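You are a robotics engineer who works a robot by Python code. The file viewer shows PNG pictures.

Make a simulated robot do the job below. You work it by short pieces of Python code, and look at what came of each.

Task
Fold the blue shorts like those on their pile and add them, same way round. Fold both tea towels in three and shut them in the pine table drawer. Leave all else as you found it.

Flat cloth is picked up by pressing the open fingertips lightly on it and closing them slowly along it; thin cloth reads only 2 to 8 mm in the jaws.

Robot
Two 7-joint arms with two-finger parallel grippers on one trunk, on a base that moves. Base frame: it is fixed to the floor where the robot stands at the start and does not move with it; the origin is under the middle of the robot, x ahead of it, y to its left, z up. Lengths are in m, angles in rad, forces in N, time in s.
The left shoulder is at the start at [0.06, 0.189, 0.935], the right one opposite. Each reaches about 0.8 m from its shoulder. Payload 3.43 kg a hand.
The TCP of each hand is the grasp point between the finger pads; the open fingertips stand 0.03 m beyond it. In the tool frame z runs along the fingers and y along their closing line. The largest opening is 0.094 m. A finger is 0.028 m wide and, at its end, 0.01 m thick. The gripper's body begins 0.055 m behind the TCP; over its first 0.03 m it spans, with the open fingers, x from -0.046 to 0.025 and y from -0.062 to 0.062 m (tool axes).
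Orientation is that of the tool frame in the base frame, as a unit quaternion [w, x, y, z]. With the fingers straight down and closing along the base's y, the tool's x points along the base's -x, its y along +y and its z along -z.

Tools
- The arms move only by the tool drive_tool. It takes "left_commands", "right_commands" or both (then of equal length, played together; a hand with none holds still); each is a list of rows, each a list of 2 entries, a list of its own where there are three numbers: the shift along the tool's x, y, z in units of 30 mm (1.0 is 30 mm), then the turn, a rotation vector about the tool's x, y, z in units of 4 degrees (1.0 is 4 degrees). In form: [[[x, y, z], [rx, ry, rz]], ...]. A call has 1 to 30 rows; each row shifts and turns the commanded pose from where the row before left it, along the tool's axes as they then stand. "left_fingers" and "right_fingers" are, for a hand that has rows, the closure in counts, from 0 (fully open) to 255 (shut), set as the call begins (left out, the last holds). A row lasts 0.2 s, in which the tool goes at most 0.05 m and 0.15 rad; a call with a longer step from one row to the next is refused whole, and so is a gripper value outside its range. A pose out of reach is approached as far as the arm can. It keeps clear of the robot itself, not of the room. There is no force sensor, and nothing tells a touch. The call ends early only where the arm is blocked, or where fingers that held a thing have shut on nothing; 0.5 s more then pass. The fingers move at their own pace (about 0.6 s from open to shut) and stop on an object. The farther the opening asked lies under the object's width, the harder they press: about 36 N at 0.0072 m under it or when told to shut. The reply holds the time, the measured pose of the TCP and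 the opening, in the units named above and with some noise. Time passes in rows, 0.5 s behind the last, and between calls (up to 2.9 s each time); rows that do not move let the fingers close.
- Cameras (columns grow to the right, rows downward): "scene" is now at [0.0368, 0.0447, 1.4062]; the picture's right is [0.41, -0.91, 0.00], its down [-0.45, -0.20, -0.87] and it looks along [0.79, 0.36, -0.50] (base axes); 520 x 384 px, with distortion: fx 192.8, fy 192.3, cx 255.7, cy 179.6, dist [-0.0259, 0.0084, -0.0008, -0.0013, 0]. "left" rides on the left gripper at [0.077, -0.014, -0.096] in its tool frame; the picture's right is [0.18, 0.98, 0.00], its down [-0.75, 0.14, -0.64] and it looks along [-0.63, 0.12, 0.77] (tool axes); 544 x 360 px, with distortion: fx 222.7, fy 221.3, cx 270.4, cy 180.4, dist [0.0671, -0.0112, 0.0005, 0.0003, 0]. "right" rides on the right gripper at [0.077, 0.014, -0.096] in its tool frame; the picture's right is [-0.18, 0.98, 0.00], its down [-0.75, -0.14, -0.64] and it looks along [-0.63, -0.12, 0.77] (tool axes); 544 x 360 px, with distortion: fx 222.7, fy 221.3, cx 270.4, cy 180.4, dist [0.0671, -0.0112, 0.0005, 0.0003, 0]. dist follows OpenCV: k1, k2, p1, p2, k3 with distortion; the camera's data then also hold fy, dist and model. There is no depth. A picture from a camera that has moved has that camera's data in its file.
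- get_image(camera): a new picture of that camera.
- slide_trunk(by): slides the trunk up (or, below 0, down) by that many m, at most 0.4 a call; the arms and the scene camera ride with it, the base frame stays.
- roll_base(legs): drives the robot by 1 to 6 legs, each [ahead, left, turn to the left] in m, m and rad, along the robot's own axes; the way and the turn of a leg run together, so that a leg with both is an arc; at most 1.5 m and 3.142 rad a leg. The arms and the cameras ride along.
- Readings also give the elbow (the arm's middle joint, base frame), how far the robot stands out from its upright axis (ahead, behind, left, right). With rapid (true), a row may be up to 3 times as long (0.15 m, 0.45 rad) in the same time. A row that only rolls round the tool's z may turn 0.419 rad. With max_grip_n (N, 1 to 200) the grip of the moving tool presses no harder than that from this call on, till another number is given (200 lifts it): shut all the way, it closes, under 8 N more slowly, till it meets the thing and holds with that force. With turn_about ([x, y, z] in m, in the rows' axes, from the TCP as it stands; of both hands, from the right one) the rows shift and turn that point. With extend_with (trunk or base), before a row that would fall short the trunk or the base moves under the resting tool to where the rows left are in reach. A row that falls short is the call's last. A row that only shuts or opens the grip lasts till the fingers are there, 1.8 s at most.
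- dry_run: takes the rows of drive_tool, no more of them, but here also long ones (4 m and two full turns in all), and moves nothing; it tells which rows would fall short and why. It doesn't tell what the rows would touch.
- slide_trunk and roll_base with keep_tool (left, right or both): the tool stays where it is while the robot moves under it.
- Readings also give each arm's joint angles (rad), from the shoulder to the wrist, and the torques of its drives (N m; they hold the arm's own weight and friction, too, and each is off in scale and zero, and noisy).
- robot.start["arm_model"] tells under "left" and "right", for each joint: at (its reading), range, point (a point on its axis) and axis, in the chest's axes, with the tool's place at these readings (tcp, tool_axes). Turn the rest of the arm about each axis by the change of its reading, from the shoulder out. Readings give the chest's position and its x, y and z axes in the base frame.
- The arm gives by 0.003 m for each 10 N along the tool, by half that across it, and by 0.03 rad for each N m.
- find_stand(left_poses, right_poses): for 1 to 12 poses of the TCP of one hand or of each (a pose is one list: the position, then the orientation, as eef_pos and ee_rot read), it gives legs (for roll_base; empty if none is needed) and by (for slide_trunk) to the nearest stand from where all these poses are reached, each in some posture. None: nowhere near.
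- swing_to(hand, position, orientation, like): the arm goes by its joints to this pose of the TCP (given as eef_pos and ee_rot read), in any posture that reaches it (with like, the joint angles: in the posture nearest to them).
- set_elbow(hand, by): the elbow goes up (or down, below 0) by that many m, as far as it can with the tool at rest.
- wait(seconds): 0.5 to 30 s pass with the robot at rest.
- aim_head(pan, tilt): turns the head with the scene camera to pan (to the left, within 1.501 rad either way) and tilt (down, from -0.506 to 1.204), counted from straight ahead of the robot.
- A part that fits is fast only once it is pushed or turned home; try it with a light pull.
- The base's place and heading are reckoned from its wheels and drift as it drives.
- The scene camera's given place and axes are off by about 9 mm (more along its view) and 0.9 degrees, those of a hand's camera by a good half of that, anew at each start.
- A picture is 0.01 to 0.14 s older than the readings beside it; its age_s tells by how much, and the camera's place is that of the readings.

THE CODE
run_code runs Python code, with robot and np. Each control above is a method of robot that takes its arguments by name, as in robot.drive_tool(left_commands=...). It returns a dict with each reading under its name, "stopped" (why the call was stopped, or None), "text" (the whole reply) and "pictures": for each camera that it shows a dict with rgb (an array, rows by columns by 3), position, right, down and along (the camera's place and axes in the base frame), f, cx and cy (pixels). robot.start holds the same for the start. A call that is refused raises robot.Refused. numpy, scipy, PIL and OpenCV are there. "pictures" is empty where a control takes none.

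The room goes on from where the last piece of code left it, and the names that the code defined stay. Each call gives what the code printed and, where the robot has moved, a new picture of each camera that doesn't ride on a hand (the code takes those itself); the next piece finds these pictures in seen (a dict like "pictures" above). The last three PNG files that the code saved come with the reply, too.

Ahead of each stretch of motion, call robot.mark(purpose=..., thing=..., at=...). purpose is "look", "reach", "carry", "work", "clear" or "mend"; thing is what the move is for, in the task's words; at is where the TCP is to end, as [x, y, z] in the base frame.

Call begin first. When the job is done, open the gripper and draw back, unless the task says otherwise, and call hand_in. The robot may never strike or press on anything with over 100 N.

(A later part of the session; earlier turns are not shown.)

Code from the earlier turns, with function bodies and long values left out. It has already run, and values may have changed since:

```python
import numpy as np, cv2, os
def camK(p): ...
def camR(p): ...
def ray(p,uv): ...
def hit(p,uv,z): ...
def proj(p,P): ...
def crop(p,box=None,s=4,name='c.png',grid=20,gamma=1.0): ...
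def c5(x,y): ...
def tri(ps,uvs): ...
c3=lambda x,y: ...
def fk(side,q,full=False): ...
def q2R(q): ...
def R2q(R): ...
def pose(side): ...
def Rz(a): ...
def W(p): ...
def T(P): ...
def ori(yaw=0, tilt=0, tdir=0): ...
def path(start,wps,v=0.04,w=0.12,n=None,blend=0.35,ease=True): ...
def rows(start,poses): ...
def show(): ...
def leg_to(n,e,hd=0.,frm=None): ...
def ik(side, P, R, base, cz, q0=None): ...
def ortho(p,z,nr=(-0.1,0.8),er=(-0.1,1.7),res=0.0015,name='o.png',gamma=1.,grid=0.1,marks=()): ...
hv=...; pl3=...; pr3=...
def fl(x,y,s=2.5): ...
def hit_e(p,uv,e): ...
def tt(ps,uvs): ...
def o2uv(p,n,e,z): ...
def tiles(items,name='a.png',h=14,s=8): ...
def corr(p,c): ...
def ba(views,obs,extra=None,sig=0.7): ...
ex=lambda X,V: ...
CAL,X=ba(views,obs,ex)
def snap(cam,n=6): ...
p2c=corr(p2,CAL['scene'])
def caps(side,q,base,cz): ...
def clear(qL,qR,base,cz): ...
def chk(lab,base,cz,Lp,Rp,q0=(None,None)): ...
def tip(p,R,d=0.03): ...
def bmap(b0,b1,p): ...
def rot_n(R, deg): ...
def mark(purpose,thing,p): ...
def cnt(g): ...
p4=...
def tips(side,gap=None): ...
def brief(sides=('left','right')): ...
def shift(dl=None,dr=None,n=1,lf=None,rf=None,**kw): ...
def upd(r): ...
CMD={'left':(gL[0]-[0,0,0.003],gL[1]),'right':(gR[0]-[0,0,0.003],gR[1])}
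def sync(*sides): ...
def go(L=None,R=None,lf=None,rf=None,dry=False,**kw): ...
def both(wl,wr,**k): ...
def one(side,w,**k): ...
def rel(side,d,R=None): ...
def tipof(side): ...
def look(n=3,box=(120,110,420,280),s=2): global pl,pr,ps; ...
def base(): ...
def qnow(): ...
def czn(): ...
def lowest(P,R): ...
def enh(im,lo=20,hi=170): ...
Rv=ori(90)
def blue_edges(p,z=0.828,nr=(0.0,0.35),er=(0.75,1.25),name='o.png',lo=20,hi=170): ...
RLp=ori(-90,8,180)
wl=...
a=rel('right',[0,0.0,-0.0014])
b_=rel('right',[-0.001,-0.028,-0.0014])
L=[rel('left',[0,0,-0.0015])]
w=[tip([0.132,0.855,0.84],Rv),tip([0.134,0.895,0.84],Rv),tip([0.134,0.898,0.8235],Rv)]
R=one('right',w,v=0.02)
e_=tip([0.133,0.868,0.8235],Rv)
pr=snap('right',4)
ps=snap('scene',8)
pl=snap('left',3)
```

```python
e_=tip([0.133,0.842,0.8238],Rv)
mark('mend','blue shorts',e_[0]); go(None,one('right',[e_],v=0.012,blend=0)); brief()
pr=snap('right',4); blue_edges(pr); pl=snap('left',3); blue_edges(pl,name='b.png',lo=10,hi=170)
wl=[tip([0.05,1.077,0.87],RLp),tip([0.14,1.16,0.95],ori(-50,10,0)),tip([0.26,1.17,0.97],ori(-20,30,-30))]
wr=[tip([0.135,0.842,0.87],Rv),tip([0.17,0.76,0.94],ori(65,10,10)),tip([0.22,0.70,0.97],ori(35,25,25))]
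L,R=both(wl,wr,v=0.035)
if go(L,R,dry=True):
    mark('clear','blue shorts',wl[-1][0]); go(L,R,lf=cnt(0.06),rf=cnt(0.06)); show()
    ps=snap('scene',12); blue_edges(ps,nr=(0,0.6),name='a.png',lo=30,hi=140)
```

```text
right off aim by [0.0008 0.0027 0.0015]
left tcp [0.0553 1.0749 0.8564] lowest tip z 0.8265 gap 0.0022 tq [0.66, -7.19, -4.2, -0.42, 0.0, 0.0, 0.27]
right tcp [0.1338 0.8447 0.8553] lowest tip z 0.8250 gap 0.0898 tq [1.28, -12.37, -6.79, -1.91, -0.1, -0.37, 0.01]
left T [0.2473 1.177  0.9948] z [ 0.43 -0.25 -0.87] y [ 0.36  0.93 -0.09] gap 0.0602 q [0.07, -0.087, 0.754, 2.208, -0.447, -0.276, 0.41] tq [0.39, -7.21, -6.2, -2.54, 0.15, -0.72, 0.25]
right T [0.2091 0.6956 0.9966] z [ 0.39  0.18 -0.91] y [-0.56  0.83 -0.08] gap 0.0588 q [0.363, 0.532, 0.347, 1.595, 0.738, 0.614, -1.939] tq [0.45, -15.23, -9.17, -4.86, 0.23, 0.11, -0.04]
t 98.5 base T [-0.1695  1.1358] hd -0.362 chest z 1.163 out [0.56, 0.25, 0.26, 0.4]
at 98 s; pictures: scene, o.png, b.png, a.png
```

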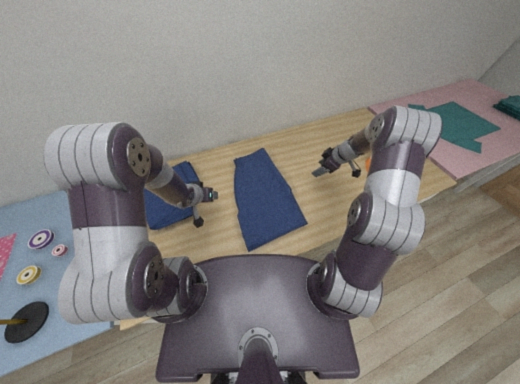

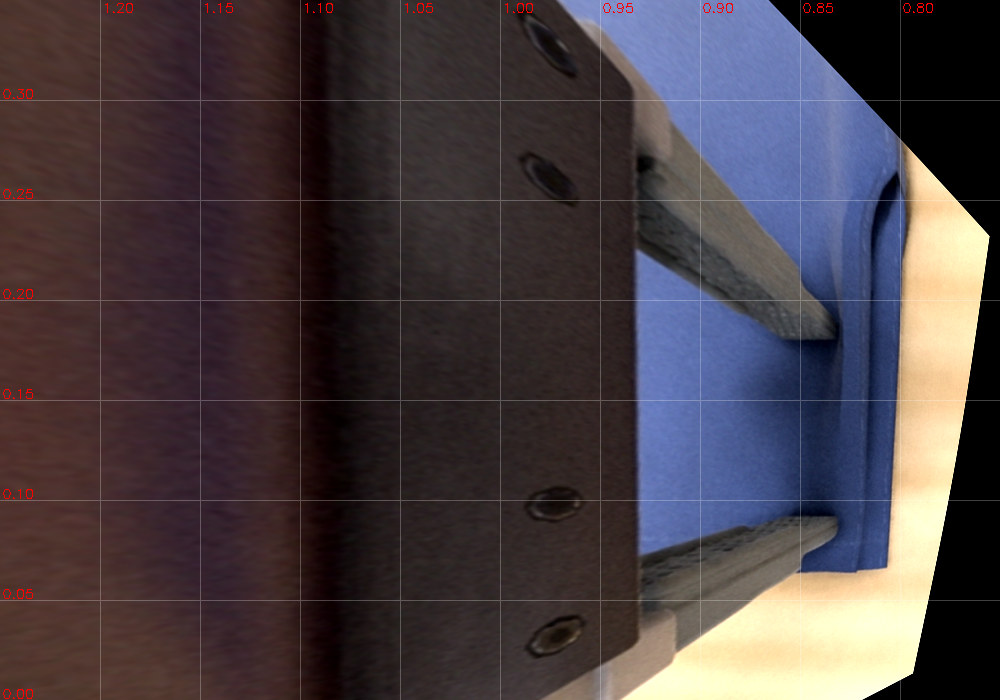

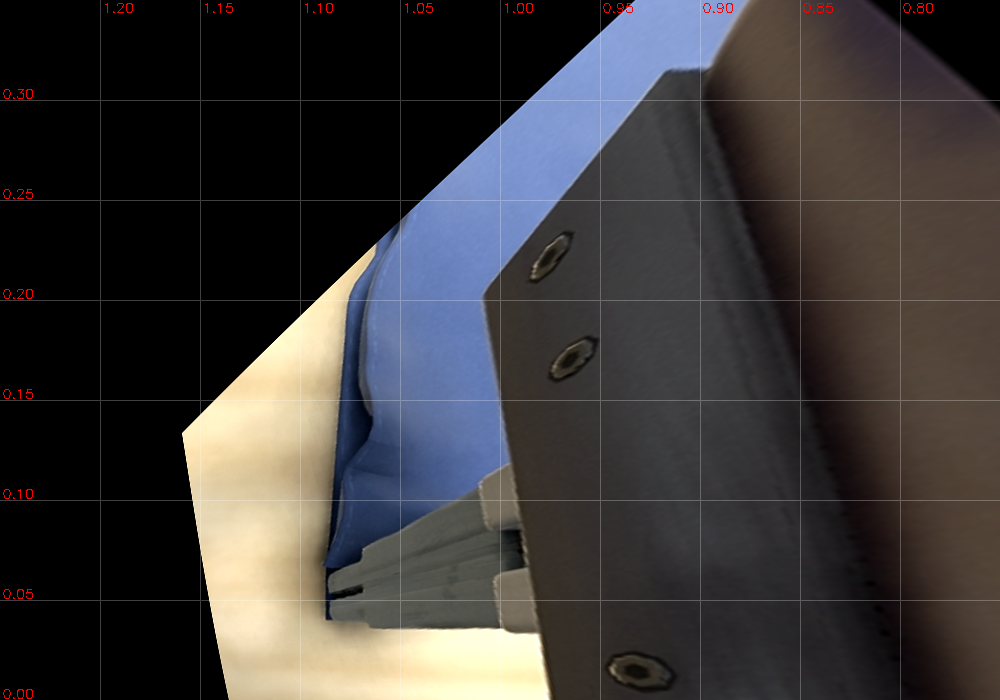

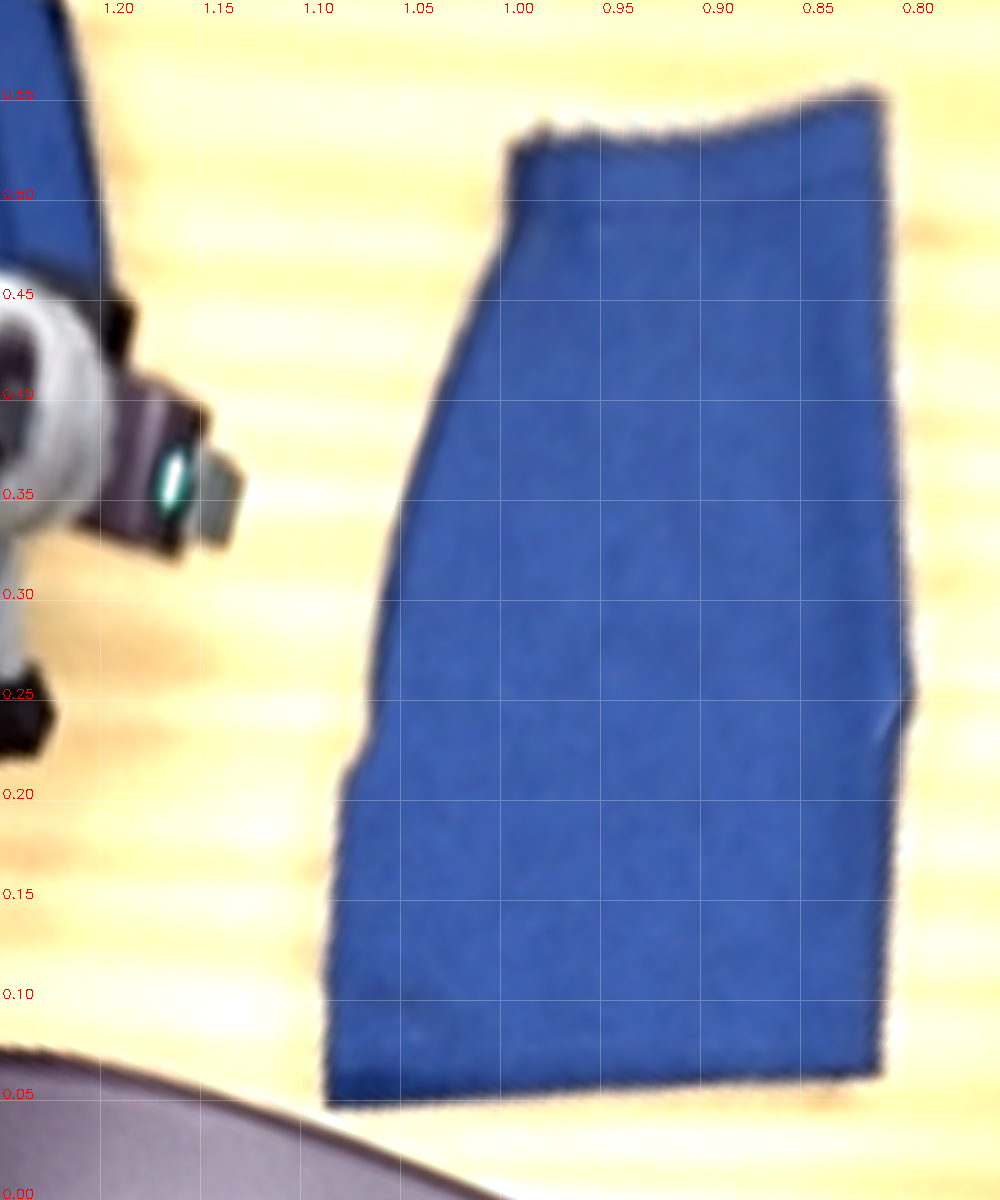

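```python
pl3c=corr(pl3,CAL['left'])
F={'waistNear':([218.8,145.5],fl(952,658),None),'FL':([170.5,129],fl(583,480),None),'NL':([168.3,162],fl(398,672),None),'legA':([207,160.5],fl(856,790),None),'legB':([205,163.5],fl(827,835),None),'notch':([206.3,148.8],fl(828,657),None)}
for k,(a,b,_) in F.items(): print(k,tt([p2c,pl3c],[a,b]))
_=ortho(p4,0.852,(0.2,0.65),(1.1,1.55),0.0005,'a.png',grid=0.05,gamma=0.6)
_=ortho(pl3c,0.850,(0.2,0.65),(1.1,1.55),0.0005,'b.png',grid=0.05,gamma=0.7)
# own mast, from the right camera's earlier side view
pr3c=corr(pr3,CAL['right'])
for e in (0.91,0.93,0.95): print('mast',e,hit_e(pr3c,[fl(140,205),fl(200,305),fl(400,550),fl(0,200),fl(365,575)],e)-[-0.38,0.989,0])
```

```text
waistNear (array([0.407 , 1.1875, 0.8543]), array([1.  , 4.71]))
FL (array([0.5319, 1.4772, 0.8659]), array([0.03, 0.07]))
NL (array([0.2846, 1.433 , 0.853 ]), array([0.43, 2.44]))
legA (array([0.2965, 1.2356, 0.8543]), array([0.63, 4.27]))
legB (array([0.2808, 1.2445, 0.8477]), array([0.42, 3.12]))
notch (array([0.379 , 1.2507, 0.8545]), array([0.42, 1.92]))
mast 0.91 [[-0.1263 -0.079   0.8538]
 [-0.1434 -0.079   0.756 ]
 [-0.1369 -0.079   0.2823]
 [-0.2315 -0.079   0.8543]
 [-0.2268 -0.079   0.1983]]
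mast 0.93 [[-0.1453 -0.059   0.8434]
 [-0.1632 -0.059   0.7415]
 [-0.1564 -0.059   0.2476]
 [-0.255  -0.059   0.844 ]
 [-0.2501 -0.059   0.16  ]]
mast 0.95 [[-0.1643 -0.039   0.8331]
 [-0.1829 -0.039   0.727 ]
 [-0.1758 -0.039   0.213 ]
 [-0.2785 -0.039   0.8337]
 [-0.2734 -0.039   0.1217]]
at 98 s; pictures: a.png, b.png
```

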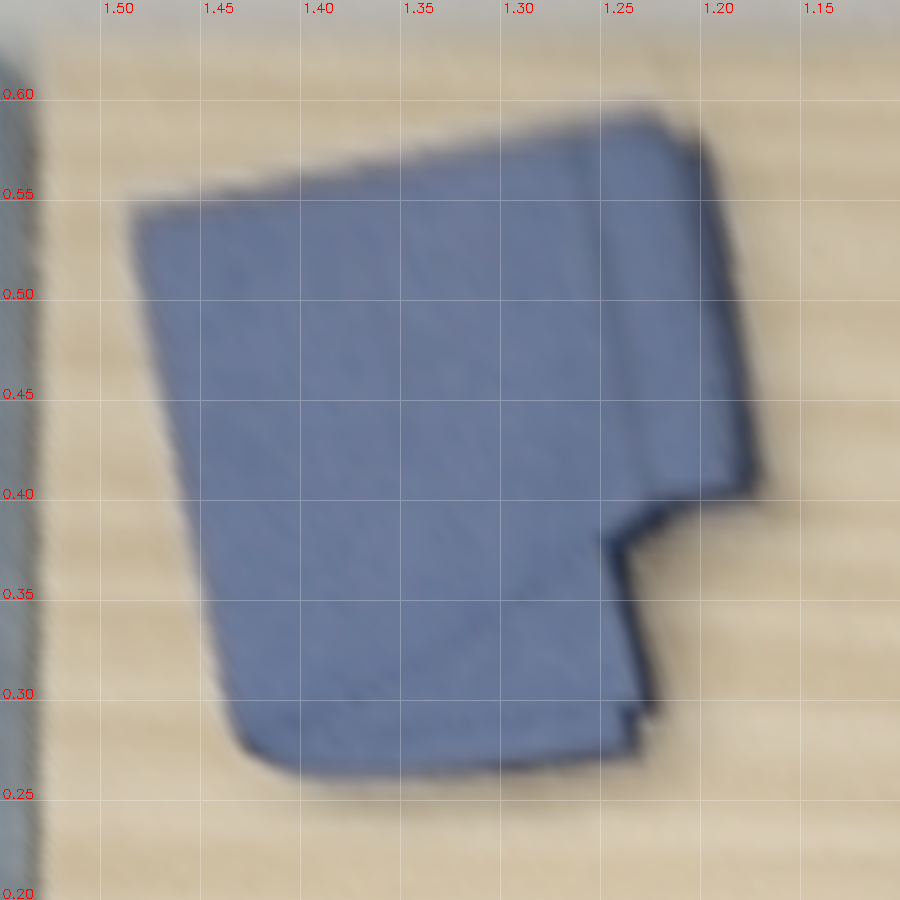

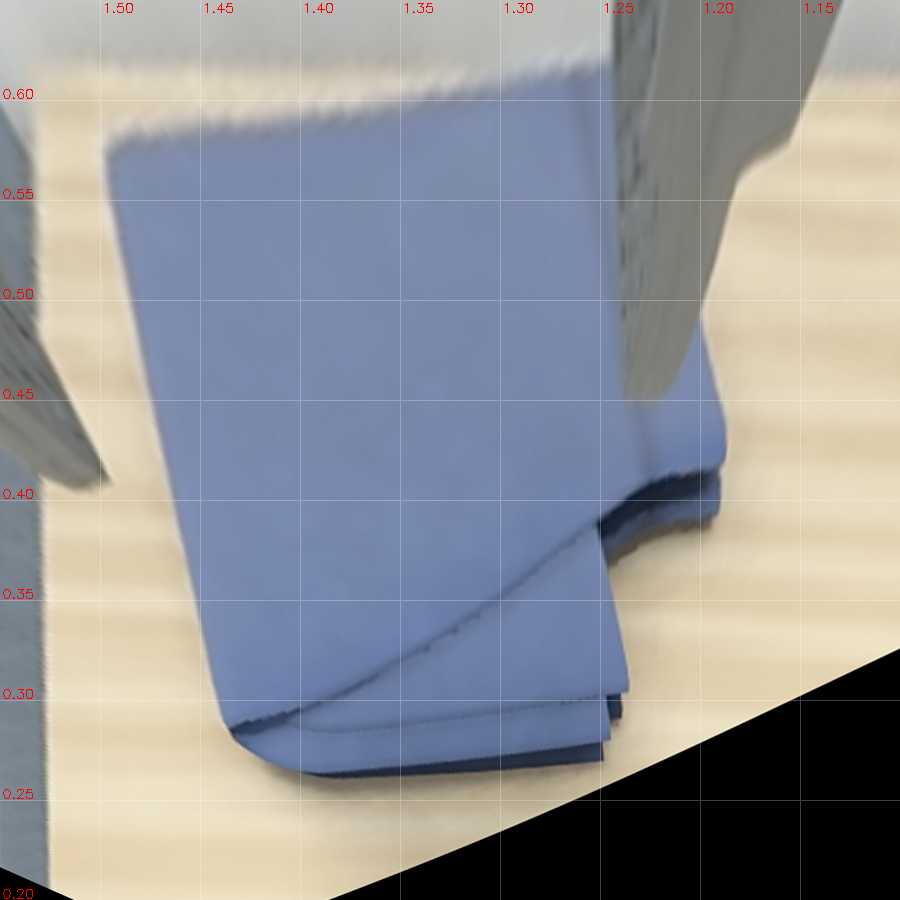

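```python
PA=100.3; PO=np.array([0.538,1.480]); PU=np.array([np.cos(np.radians(PA)),np.sin(np.radians(PA))]); PV=np.array([-PU[1],PU[0]]); ZP=0.859
def PP(u,v,z): return [*(PO+u*PU+v*PV),z]
def band(az,tilt): return ori(az-90,tilt,az)      # closing along azimuth az, fingers leaning toward az
def follow(side,poses,b,cz,q0,step=1):
    q=np.array(q0,float); bb=(b[0],b[1],np.radians(b[2])); out=[]
    for i,(P,R) in enumerate(poses):
        q,e1,e2=ik(side,P,R,bb,cz[i] if np.ndim(cz) else cz,q); out.append((q,e1,e2))
        if i%step==0 or e1>0.002 or e2>0.02: print(i,T(P).round(2),q.round(2),'%.3f %.2f'%(e1,e2))
    return out
VG=0.125
A=tip([0.51,0.93,0.824],band(-3,0))
wp=[tip([0.51,0.93,0.90],band(-3,30)),tip([0.52,0.93,1.0],band(15,62)),tip([0.50,0.97,1.15],band(55,68)),tip([0.47,1.08,1.27],band(PA,65)),tip(PP(-0.16,VG,ZP+0.40),band(PA,65)),
    tip(PP(-0.01,VG,ZP+0.235),band(PA,65)),tip(PP(-0.10,VG,ZP+0.13),band(PA,68)),tip(PP(-0.22,VG,ZP+0.035),band(PA,70))]
ps_=[A]+path(A,wp,v=0.06,w=0.2)
for b,cz in (((-0.10,0.98,55),1.25),):
    print(b,cz); o=follow('right',ps_,b,cz,[0.9,0.8,0.4,1.3,0,0.6,0.],2)
```

```text
(-0.1, 0.98, 55) 1.25
0 [0.51 0.93 0.85] [ 0.94  1.03  0.52  1.24 -0.    0.35  1.65] 0.000 0.00
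2 [0.5  0.93 0.89] [ 0.92  0.89  0.48  1.61  0.26 -0.09  1.4 ] 0.000 0.00
4 [0.5  0.93 0.94] [ 0.93  0.66  0.66  1.84  0.01 -0.65  1.59] 0.000 0.00
6 [0.49 0.92 0.99] [ 1.08  0.56  0.79  1.94 -0.29 -1.1   1.54] 0.000 0.00
8 [0.49 0.93 1.06] [ 1.27  0.44  0.72  2.02 -0.81 -1.14  1.55] 0.000 0.00
10 [0.49 0.95 1.14] [ 1.37  0.35  0.51  2.02 -1.41 -1.12  1.85] 0.000 0.00
12 [0.48 0.99 1.21] [ 1.28  0.34  0.34  1.9  -1.8  -1.24  2.16] 0.000 0.00
14 [0.48 1.04 1.27] [ 1.12  0.4   0.21  1.69 -2.05 -1.45  2.39] 0.000 0.00
16 [0.46 1.14 1.28] [ 0.87  0.4   0.19  1.67 -1.97 -1.36  2.48] 0.000 0.00
18 [0.45 1.25 1.27] [ 0.6   0.45  0.18  1.62 -1.82 -1.16  2.55] 0.000 0.00
20 [0.44 1.34 1.2 ] [ 0.41  0.62  0.23  1.52 -1.64 -1.01  2.44] 0.000 0.00
22 [0.42 1.4  1.12] [ 0.28  0.86  0.26  1.34 -1.48 -0.92  2.33] 0.000 0.00
24 [0.43 1.36 1.03] [ 0.38  1.02  0.36  1.29 -1.41 -1.03  2.09] 0.000 0.00
26 [0.45 1.27 0.95] [ 0.57  1.2   0.4   1.21 -1.5  -1.15  1.93] 0.000 0.00
28 [0.46 1.21 0.9 ] [ 0.71  1.36  0.39  1.1  -1.61 -1.21  1.89] 0.000 0.00
at 98 s; pictures: none, as the robot has not moved
```

```python
def band(az,tilt): return ori(az+90,tilt,az)
pre=tip([0.505,0.93,0.90],band(-3,0))
mark('reach','blue shorts',pre[0])
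upd(robot.roll_base(legs=[leg_to(-0.10,0.98,np.radians(55))])); upd(robot.slide_trunk(by=0.085)); upd(robot.aim_head(pan=-0.45,tilt=0.95)); sync(); show()
R=one('right',[tip([0.48,1.02,0.97],ori(95,10,30)),pre],v=0.04)
if go(None,R,dry=True):
    go(None,R,rf=cnt(0.055)); show(); look(box=(100,90,420,290))
```

```text
left T [-0.0302  1.3925  1.0797] z [ 0.36  0.35 -0.87] y [-0.8   0.6  -0.09] gap 0.0602 q [0.066, -0.086, 0.749, 2.21, -0.442, -0.272, 0.407] tq [0.64, -6.72, -5.76, -2.6, 0.08, -0.78, 0.26]
right T [0.422  1.2263 1.0809] z [-0.07  0.42 -0.91] y [-0.95 -0.32 -0.07] gap 0.0588 q [0.363, 0.532, 0.344, 1.597, 0.735, 0.616, -1.937] tq [-0.06, -14.94, -9.39, -4.44, 0.31, 0.02, -0.07]
t 105.0 base T [-0.1062  0.979 ] hd 0.934 chest z 1.2468 out [0.56, 0.25, 0.26, 0.4]
left T [-0.0297  1.392   1.0802] z [ 0.36  0.35 -0.87] y [-0.8   0.6  -0.09] gap 0.0602 q [0.066, -0.086, 0.747, 2.21, -0.443, -0.271, 0.408] tq [0.87, -6.54, -5.81, -2.63, 0.08, -0.79, 0.25]
right T [0.505  0.9301 0.931 ] z [-0.  0. -1.] y [-1.    0.06  0.  ] gap 0.0548 q [0.895, 0.876, 0.342, 1.513, 0.003, 0.414, -1.48] tq [-0.47, -15.98, -8.64, -3.39, 0.03, -0.09, -0.04]
t 108.4 base T [-0.1062  0.979 ] hd 0.934 chest z 1.2469 out [0.41, 0.25, 0.26, 0.57]
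at 108 s; pictures: scene, h.png, a.png
```

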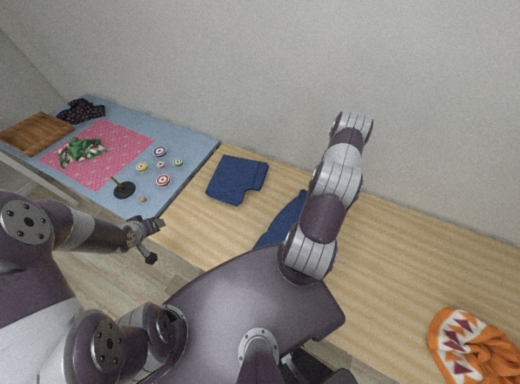

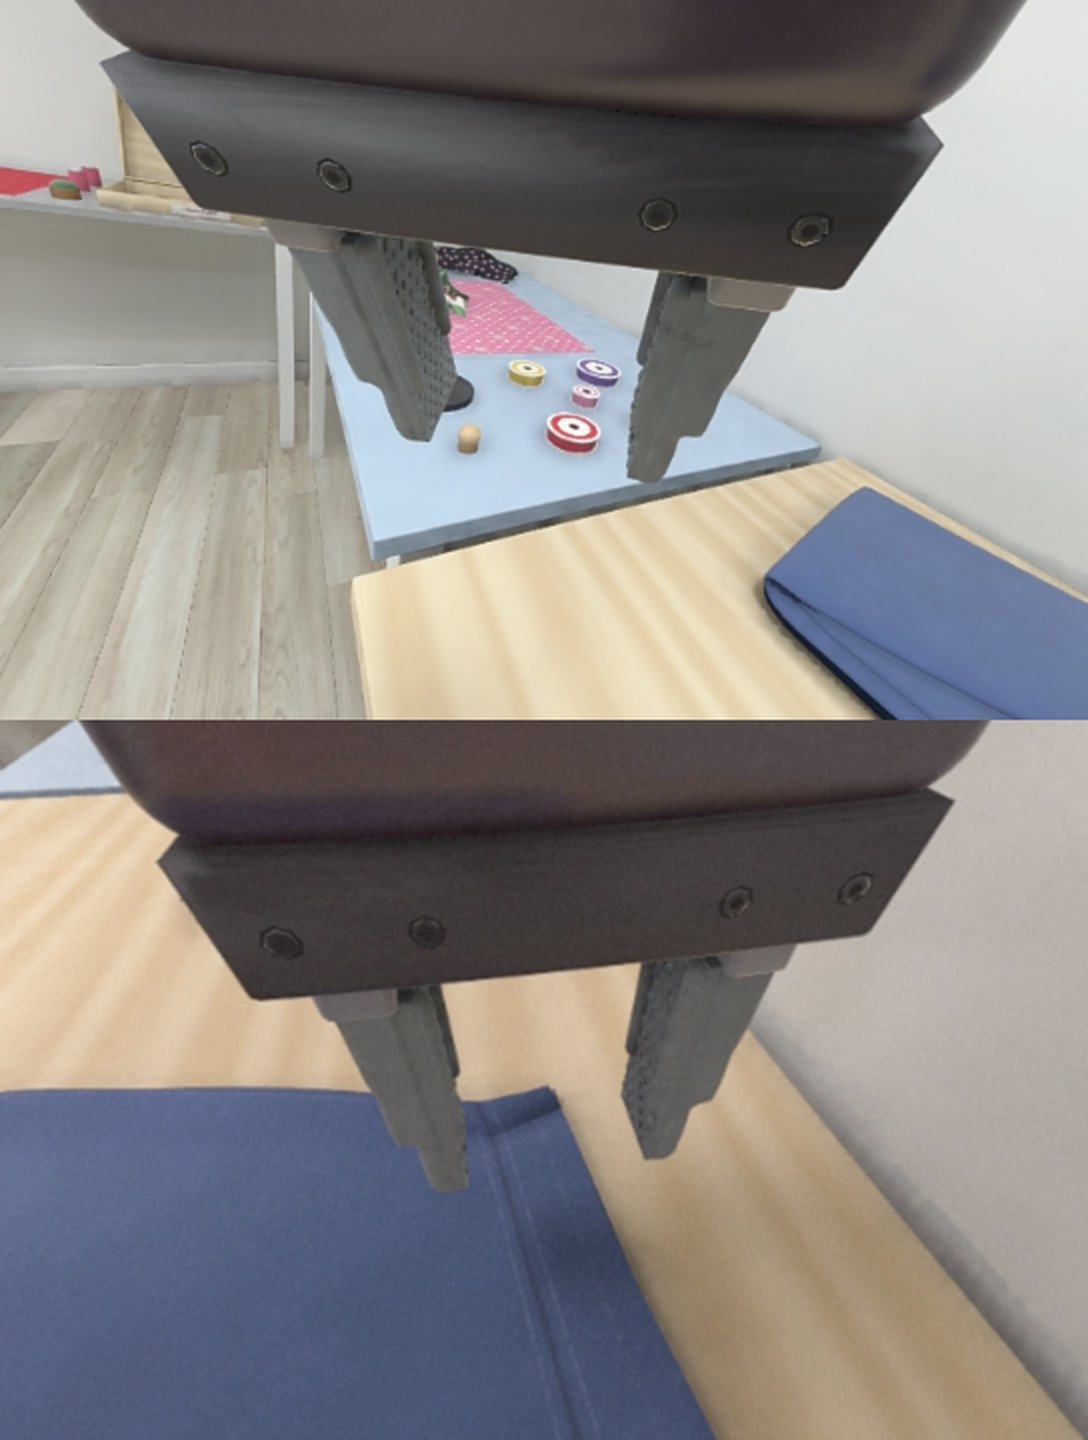

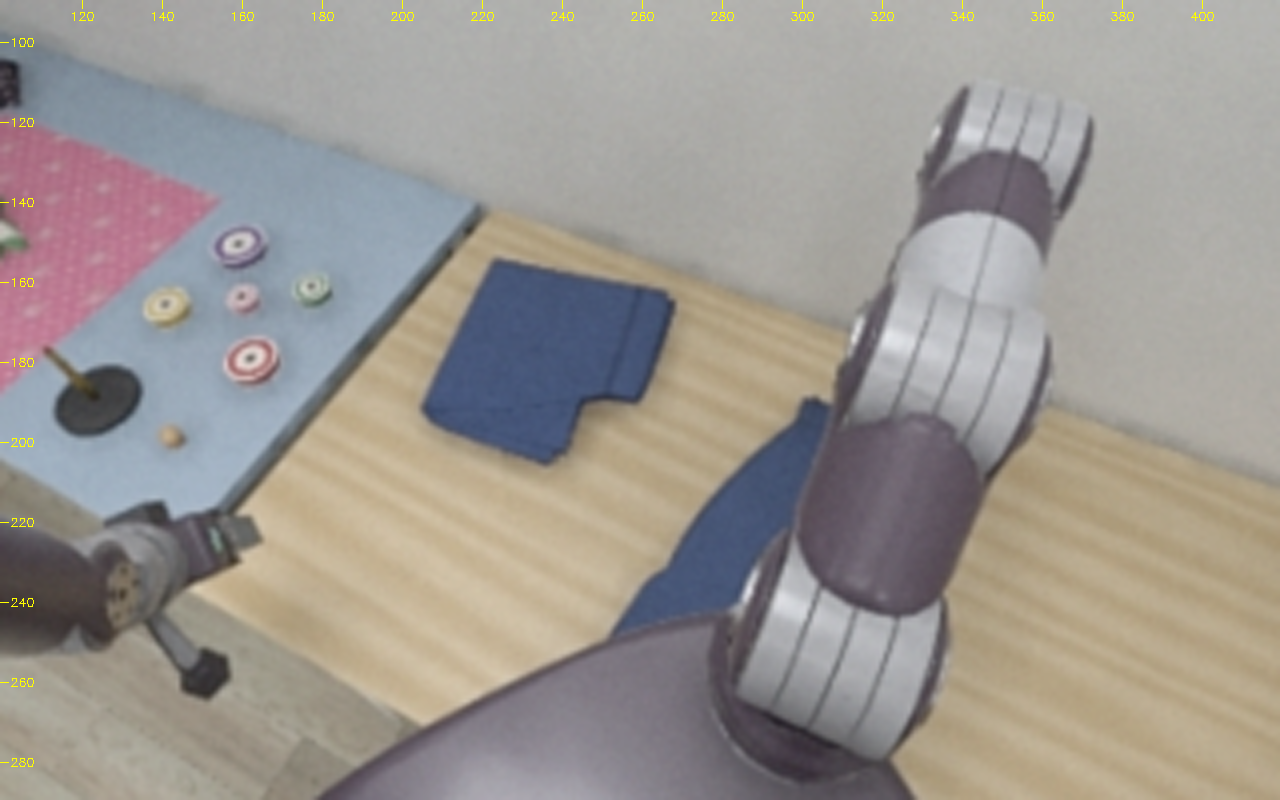

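```python
ps=snap('scene',10); pr=snap('right',6)
_=ortho(ps,0.857,(0.2,0.65),(1.1,1.55),0.0005,'a.png',grid=0.05,gamma=0.6)
blue_edges(pr,0.828,(0.35,0.65),(0.75,1.1),'b.png')
print(T(hit(ps,[[222.8,153.8],[266.3,162.3],[259,189.3],[204.8,191.5],[236,205.3]],0.857)))
```

```text
[[0.5338 1.4988 0.857 ]
 [0.5897 1.2404 0.857 ]
 [0.4067 1.1955 0.857 ]
 [0.2689 1.4376 0.857 ]
 [0.2727 1.2541 0.857 ]]
at 108 s; pictures: a.png, b.png
```

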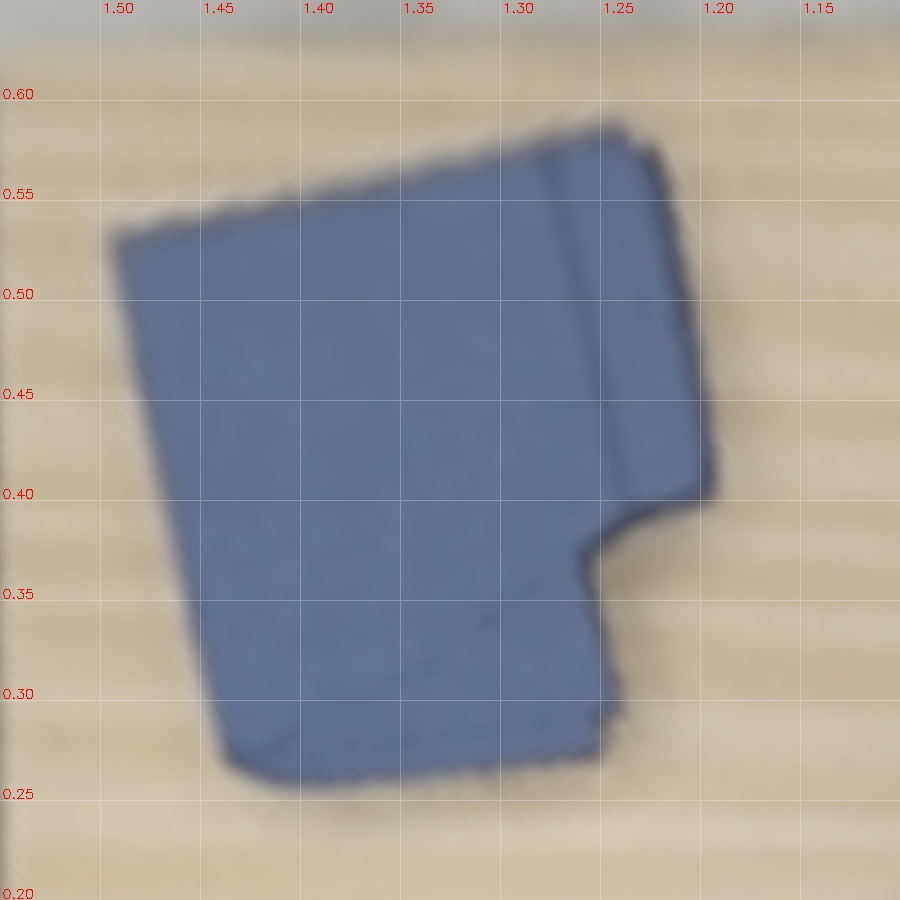

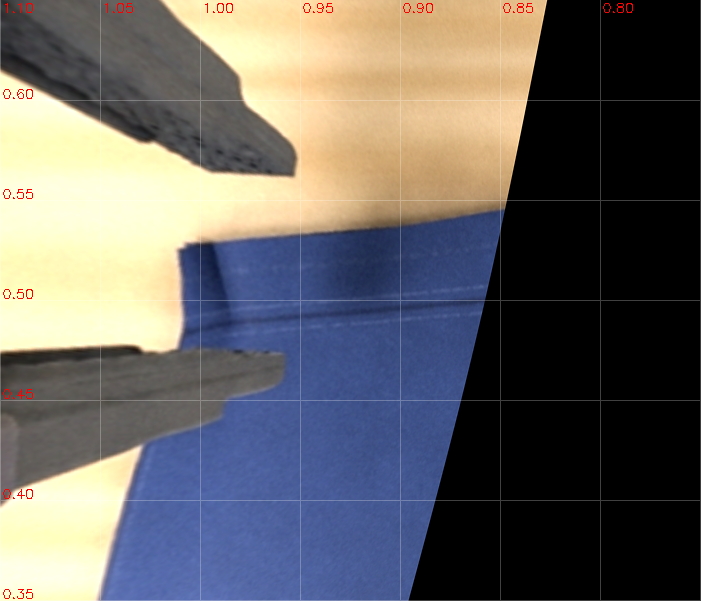

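```python
PA=102.2; PO=np.array([0.533,1.496]); PU=np.array([np.cos(np.radians(PA)),np.sin(np.radians(PA))]); PV=np.array([-PU[1],PU[0]])
Rg=band(4,-3.5)
g=tip([0.5135,0.942,0.8225],Rg)
R=one('right',[tip([0.5135,0.942,0.85],Rg),tip([0.5135,0.942,0.83],Rg)],v=0.025); R+= [tip([0.5135,0.942,0.826],Rg),g]
mark('reach','blue shorts',g[0])
if go(None,R,dry=True):
    go(None,R,rf=cnt(0.047)); brief(['right']); pr=snap('right',3); hv(pr,'r.png',gamma=0.7)
```

```text
right tcp [0.5158 0.9426 0.8553] lowest tip z 0.8238 gap 0.0472 tq [-0.73, -15.76, -7.48, -2.67, 0.09, -0.12, -0.02]
at 110 s; pictures: scene, r.png
```

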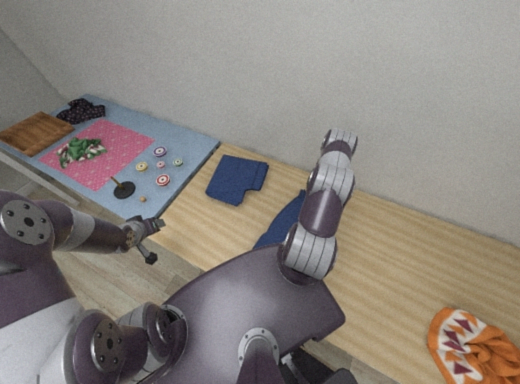

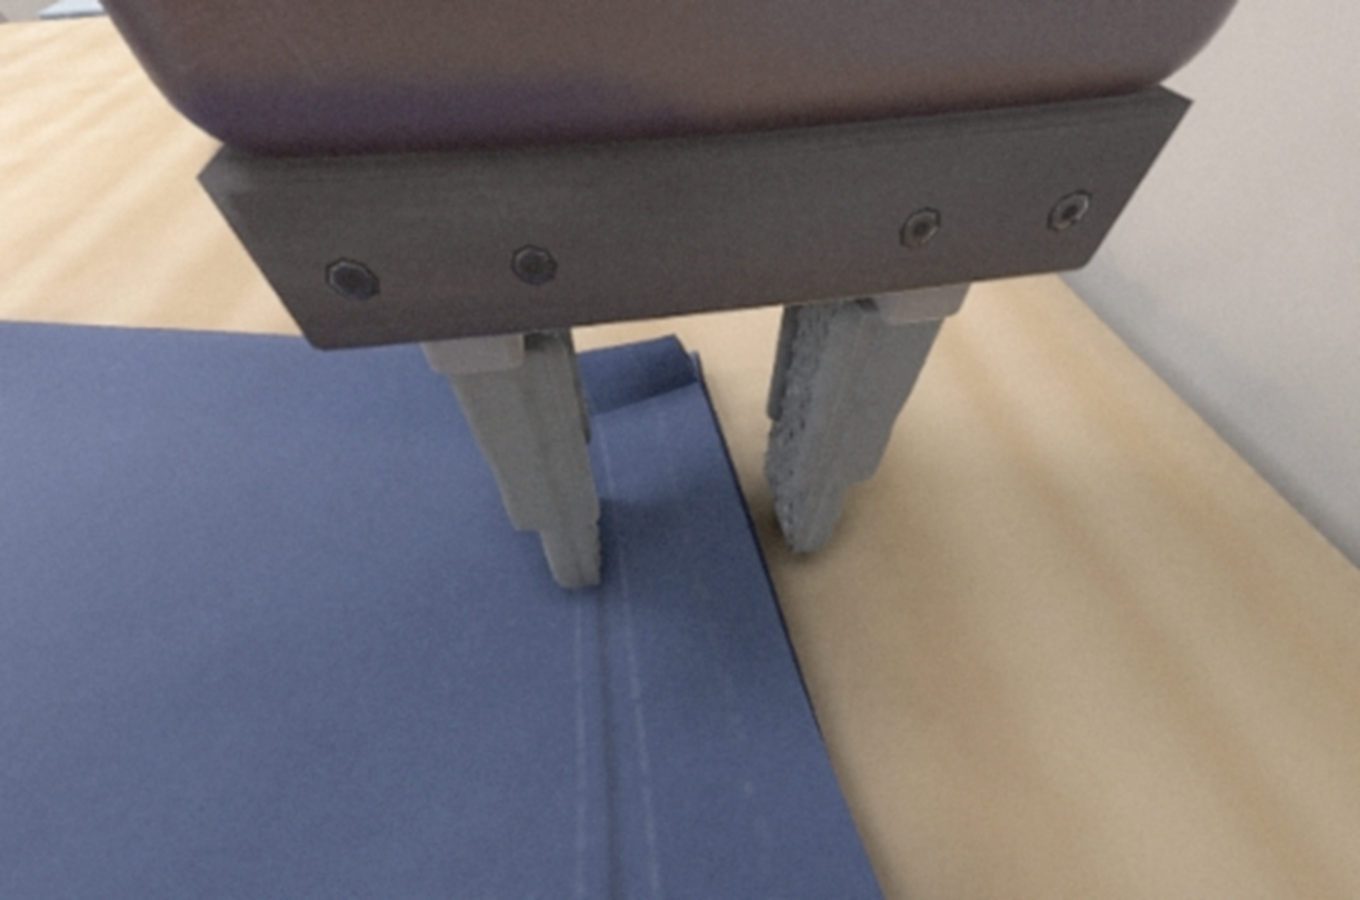

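```python
mark('work','blue shorts',CMD['right'][0])
a=rel('right',[0,0,-0.0007])
go(None,[a]*6,rf=255,max_grip_n=7.5); brief(['right']); pr=snap('right',3); hv(pr,'r.png',gamma=0.7)
```

```text
right off aim by [0.0008 0.0005 0.0044]
right tcp [0.5162 0.9426 0.8561] lowest tip z 0.8255 gap 0.0236 tq [0.02, -13.79, -5.85, -1.53, 0.04, -0.02, -0.08]
at 114 s; pictures: scene, r.png
```

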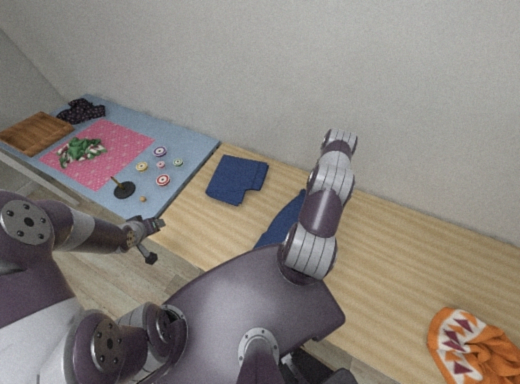

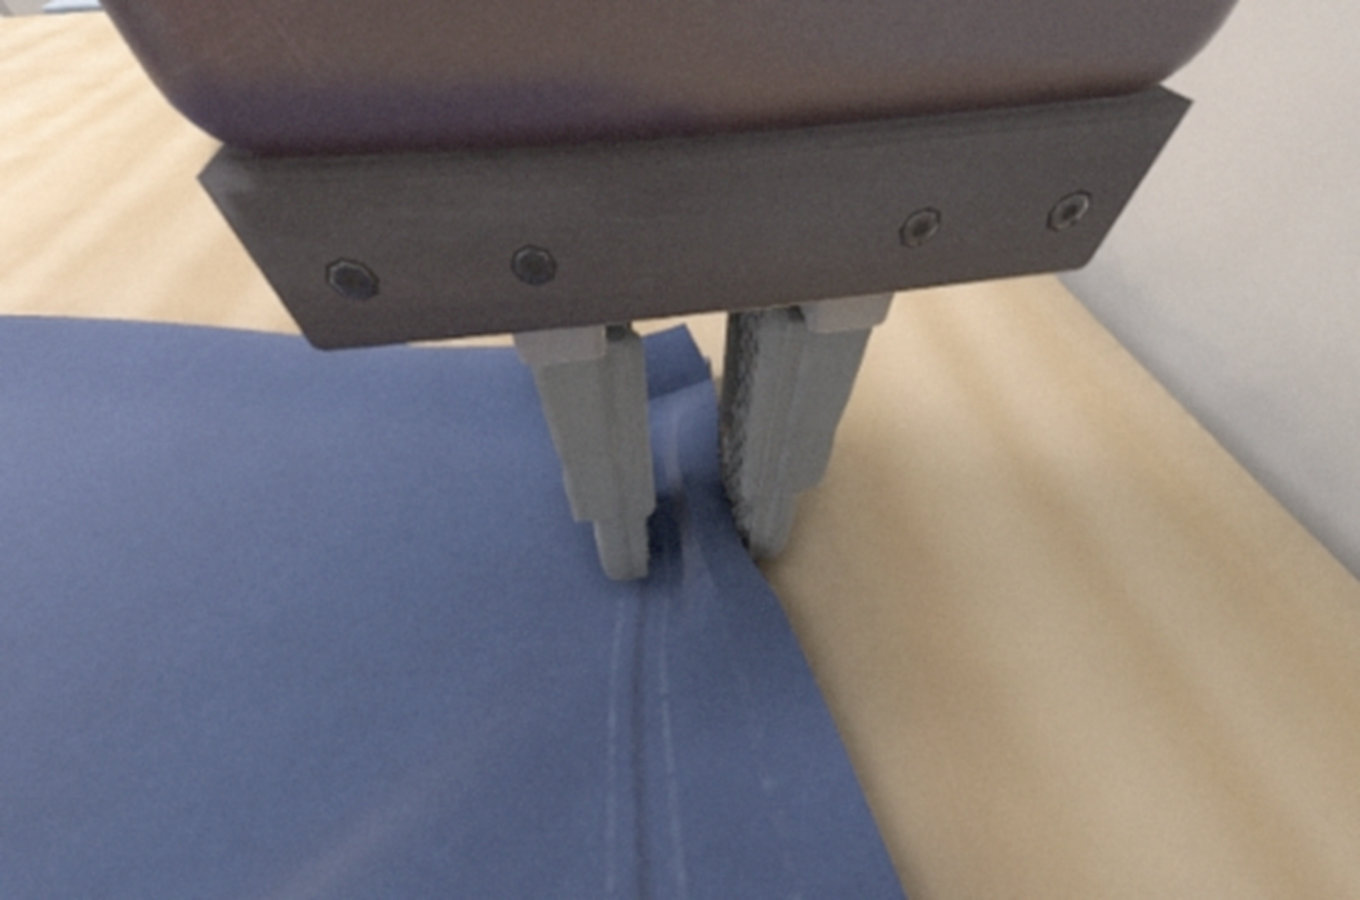

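```python
a=rel('right',[0,0,0.0007])
go(None,[a]*5,rf=255,max_grip_n=30); brief(['right']); pr=snap('right',3); hv(pr,'r.png',gamma=0.7)
```

```text
right off aim by [0.0016 0.0004 0.0048]
right tcp [0.5169 0.9425 0.8572] lowest tip z 0.8269 gap 0.011 tq [-0.14, -13.86, -5.12, -1.15, 0.03, 0.24, -0.02]
at 115 s; pictures: scene, r.png
```

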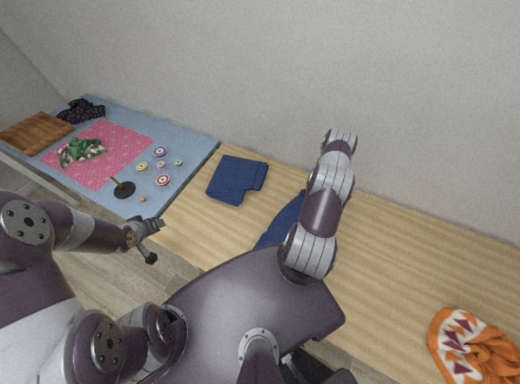

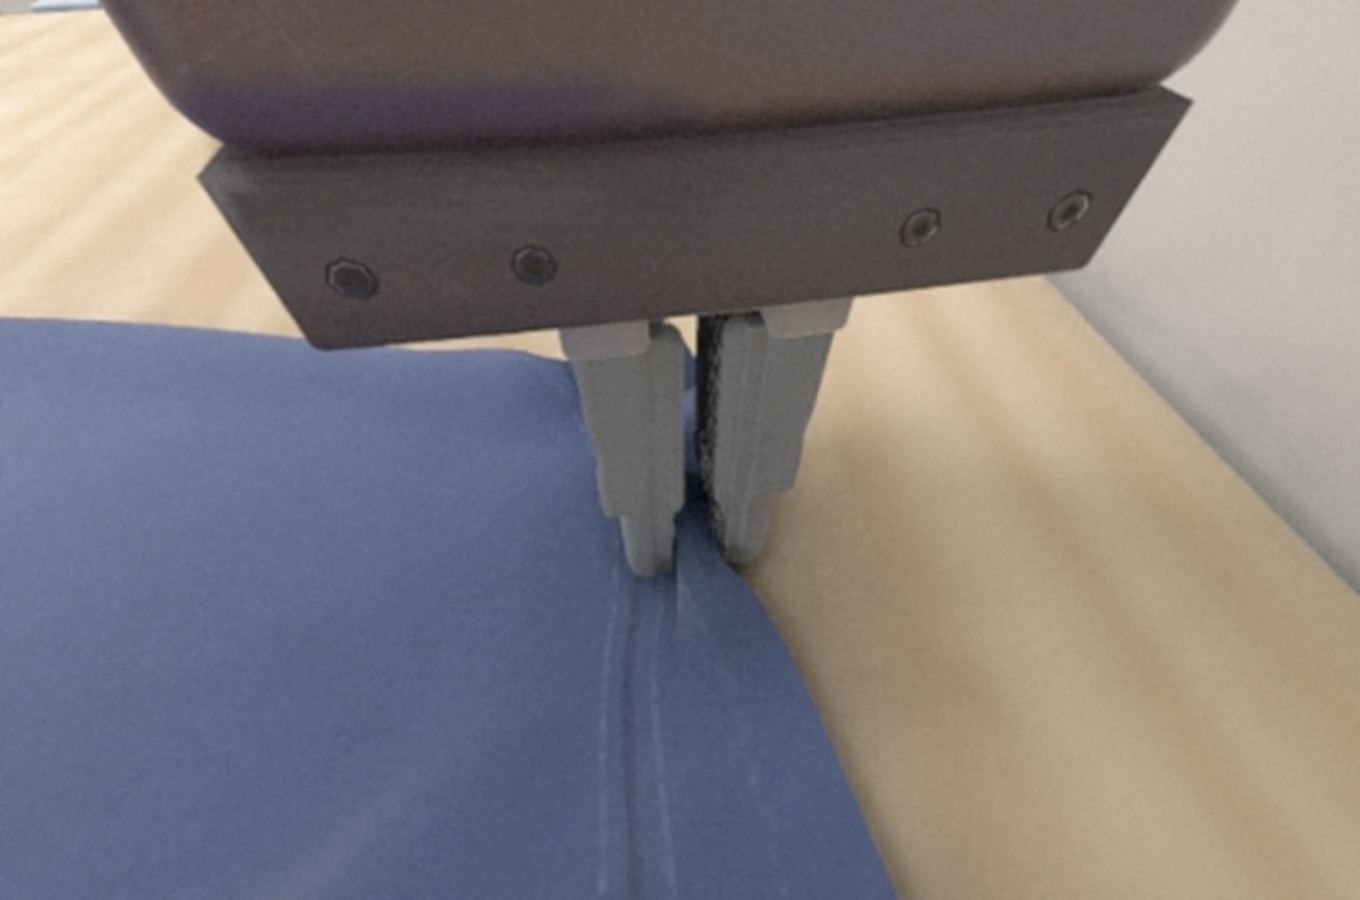

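```python
wp=[tip([0.515,0.942,0.86],band(4,5)),tip([0.51,0.94,0.93],band(4,35))]
R=one('right',wp,v=0.025,w=0.11)
if go(None,R,dry=True):
    mark('carry','blue shorts',wp[-1][0]); go(None,R,max_grip_n=36); show(); look(box=(160,120,420,290))
```

```text
Traceback (most recent call last):
  File "code52", line 3, in <module>
    R=one('right',wp,v=0.025,w=0.11)
TypeError: one() got multiple values for argument 'w'
at 115 s; pictures: none, as the robot has not moved
```

```python
def one(side,wps,**k): return path(CMD[side],wps,**k)
R=one('right',wp,v=0.025,w=0.11)
if go(None,R,dry=True):
    mark('carry','blue shorts',wp[-1][0]); go(None,R,max_grip_n=36); show(); look(box=(160,120,420,290))
```

```text
left T [-0.0301  1.3922  1.0801] z [ 0.36  0.35 -0.87] y [-0.8   0.6  -0.09] gap 0.0602 q [0.066, -0.103, 0.782, 2.189, -0.449, -0.267, 0.415] tq [0.91, -6.74, -6.01, -2.54, 0.05, -0.78, 0.25]
right T [0.4922 0.9391 0.956 ] z [ 0.57  0.04 -0.82] y [-0.82 -0.06 -0.57] gap 0.011 q [0.873, 0.621, 0.632, 1.871, -0.005, -0.586, -1.571] tq [0.02, -13.43, -8.21, -2.67, 0.01, -0.9, -0.1]
t 117.4 base T [-0.1062  0.979 ] hd 0.934 chest z 1.2492 out [0.41, 0.25, 0.26, 0.53]
at 117 s; pictures: scene, h.png, a.png
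```

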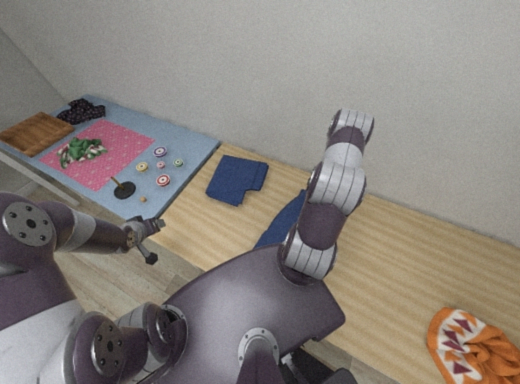

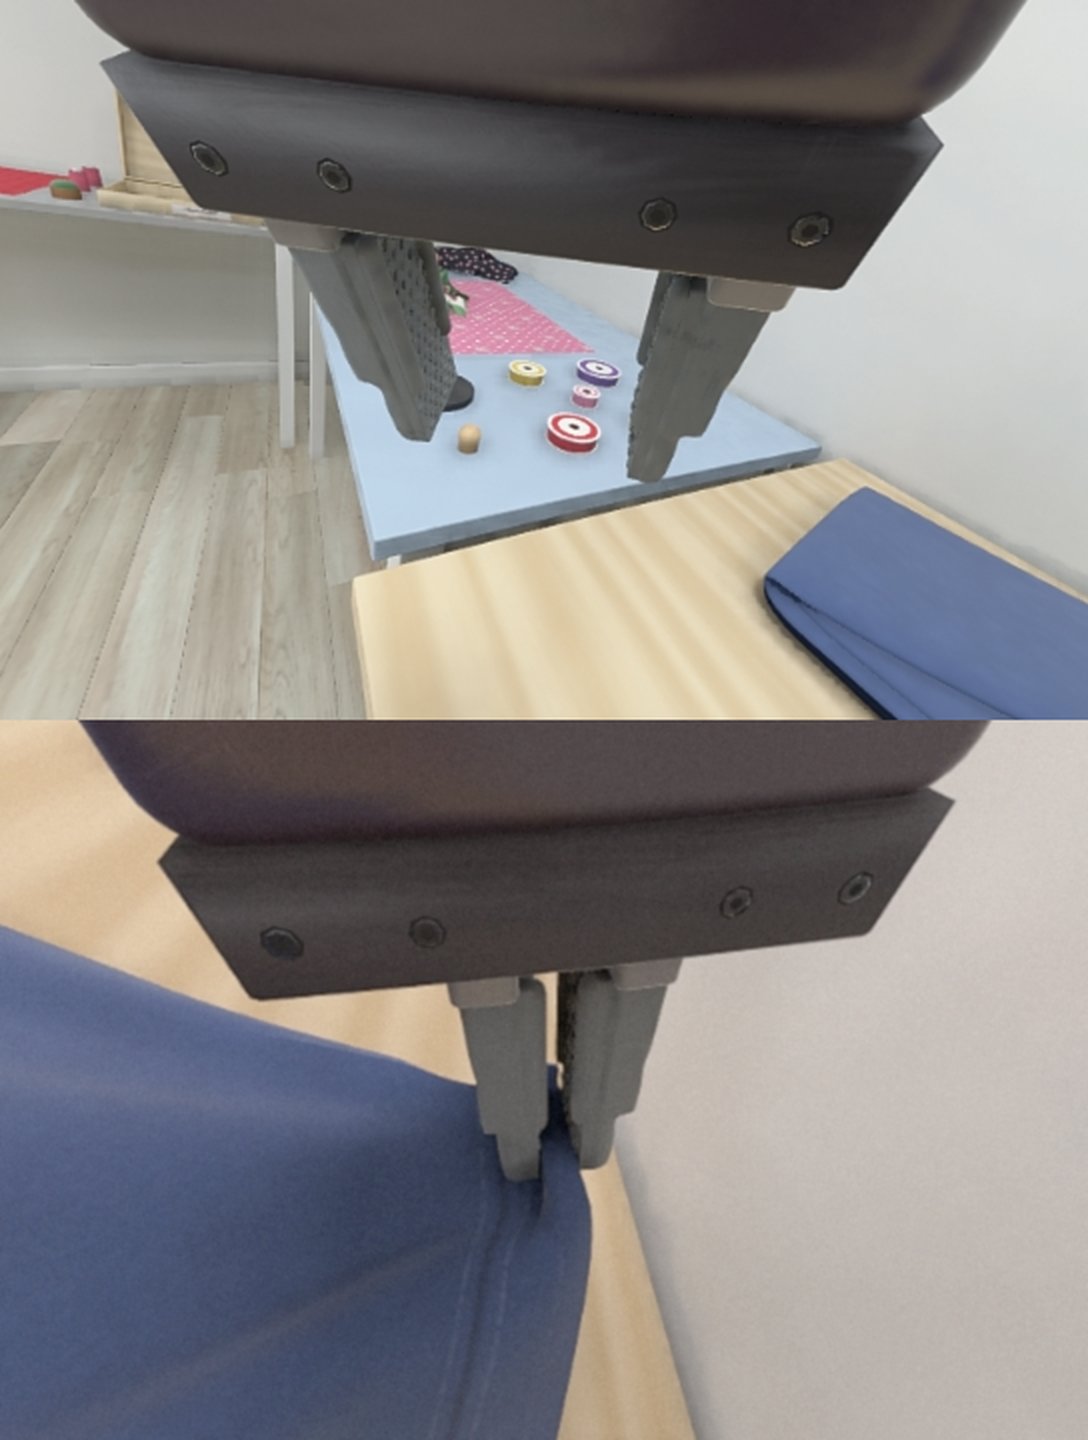

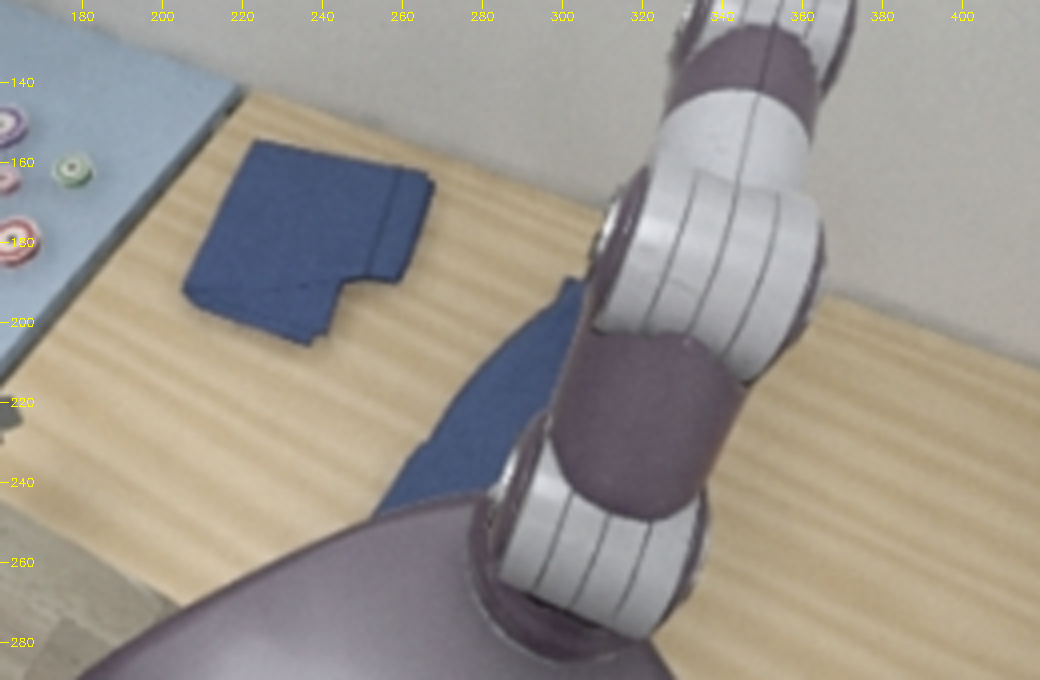

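```python
wl=[tip([0.10,1.36,0.96],ori(-22,52,-22))]
L=one('left',wl,v=0.035,w=0.13)
if go(L,None,dry=True):
    mark('look','blue shorts',wl[-1][0]); go(L,None,lf=0); show(); pl=snap('left',4); hv(pl,'l.png',gamma=0.8)
```

```text
left T [0.0777 1.3692 0.9797] z [ 0.73 -0.29 -0.62] y [0.37 0.93 0.  ] gap 0.094 q [0.164, 0.651, 0.735, 1.63, -1.58, -0.901, 0.159] tq [0.88, -12.0, -5.75, -1.86, 0.14, -1.16, 0.33]
right T [0.4921 0.9387 0.9558] z [ 0.57  0.04 -0.82] y [-0.82 -0.05 -0.57] gap 0.011 q [0.876, 0.621, 0.635, 1.873, -0.016, -0.599, -1.564] tq [-0.04, -14.27, -7.99, -2.31, 0.06, -1.0, -0.11]
t 120.9 base T [-0.1062  0.979 ] hd 0.934 chest z 1.249 out [0.48, 0.25, 0.3, 0.53]
at 121 s; pictures: scene, l.png
```

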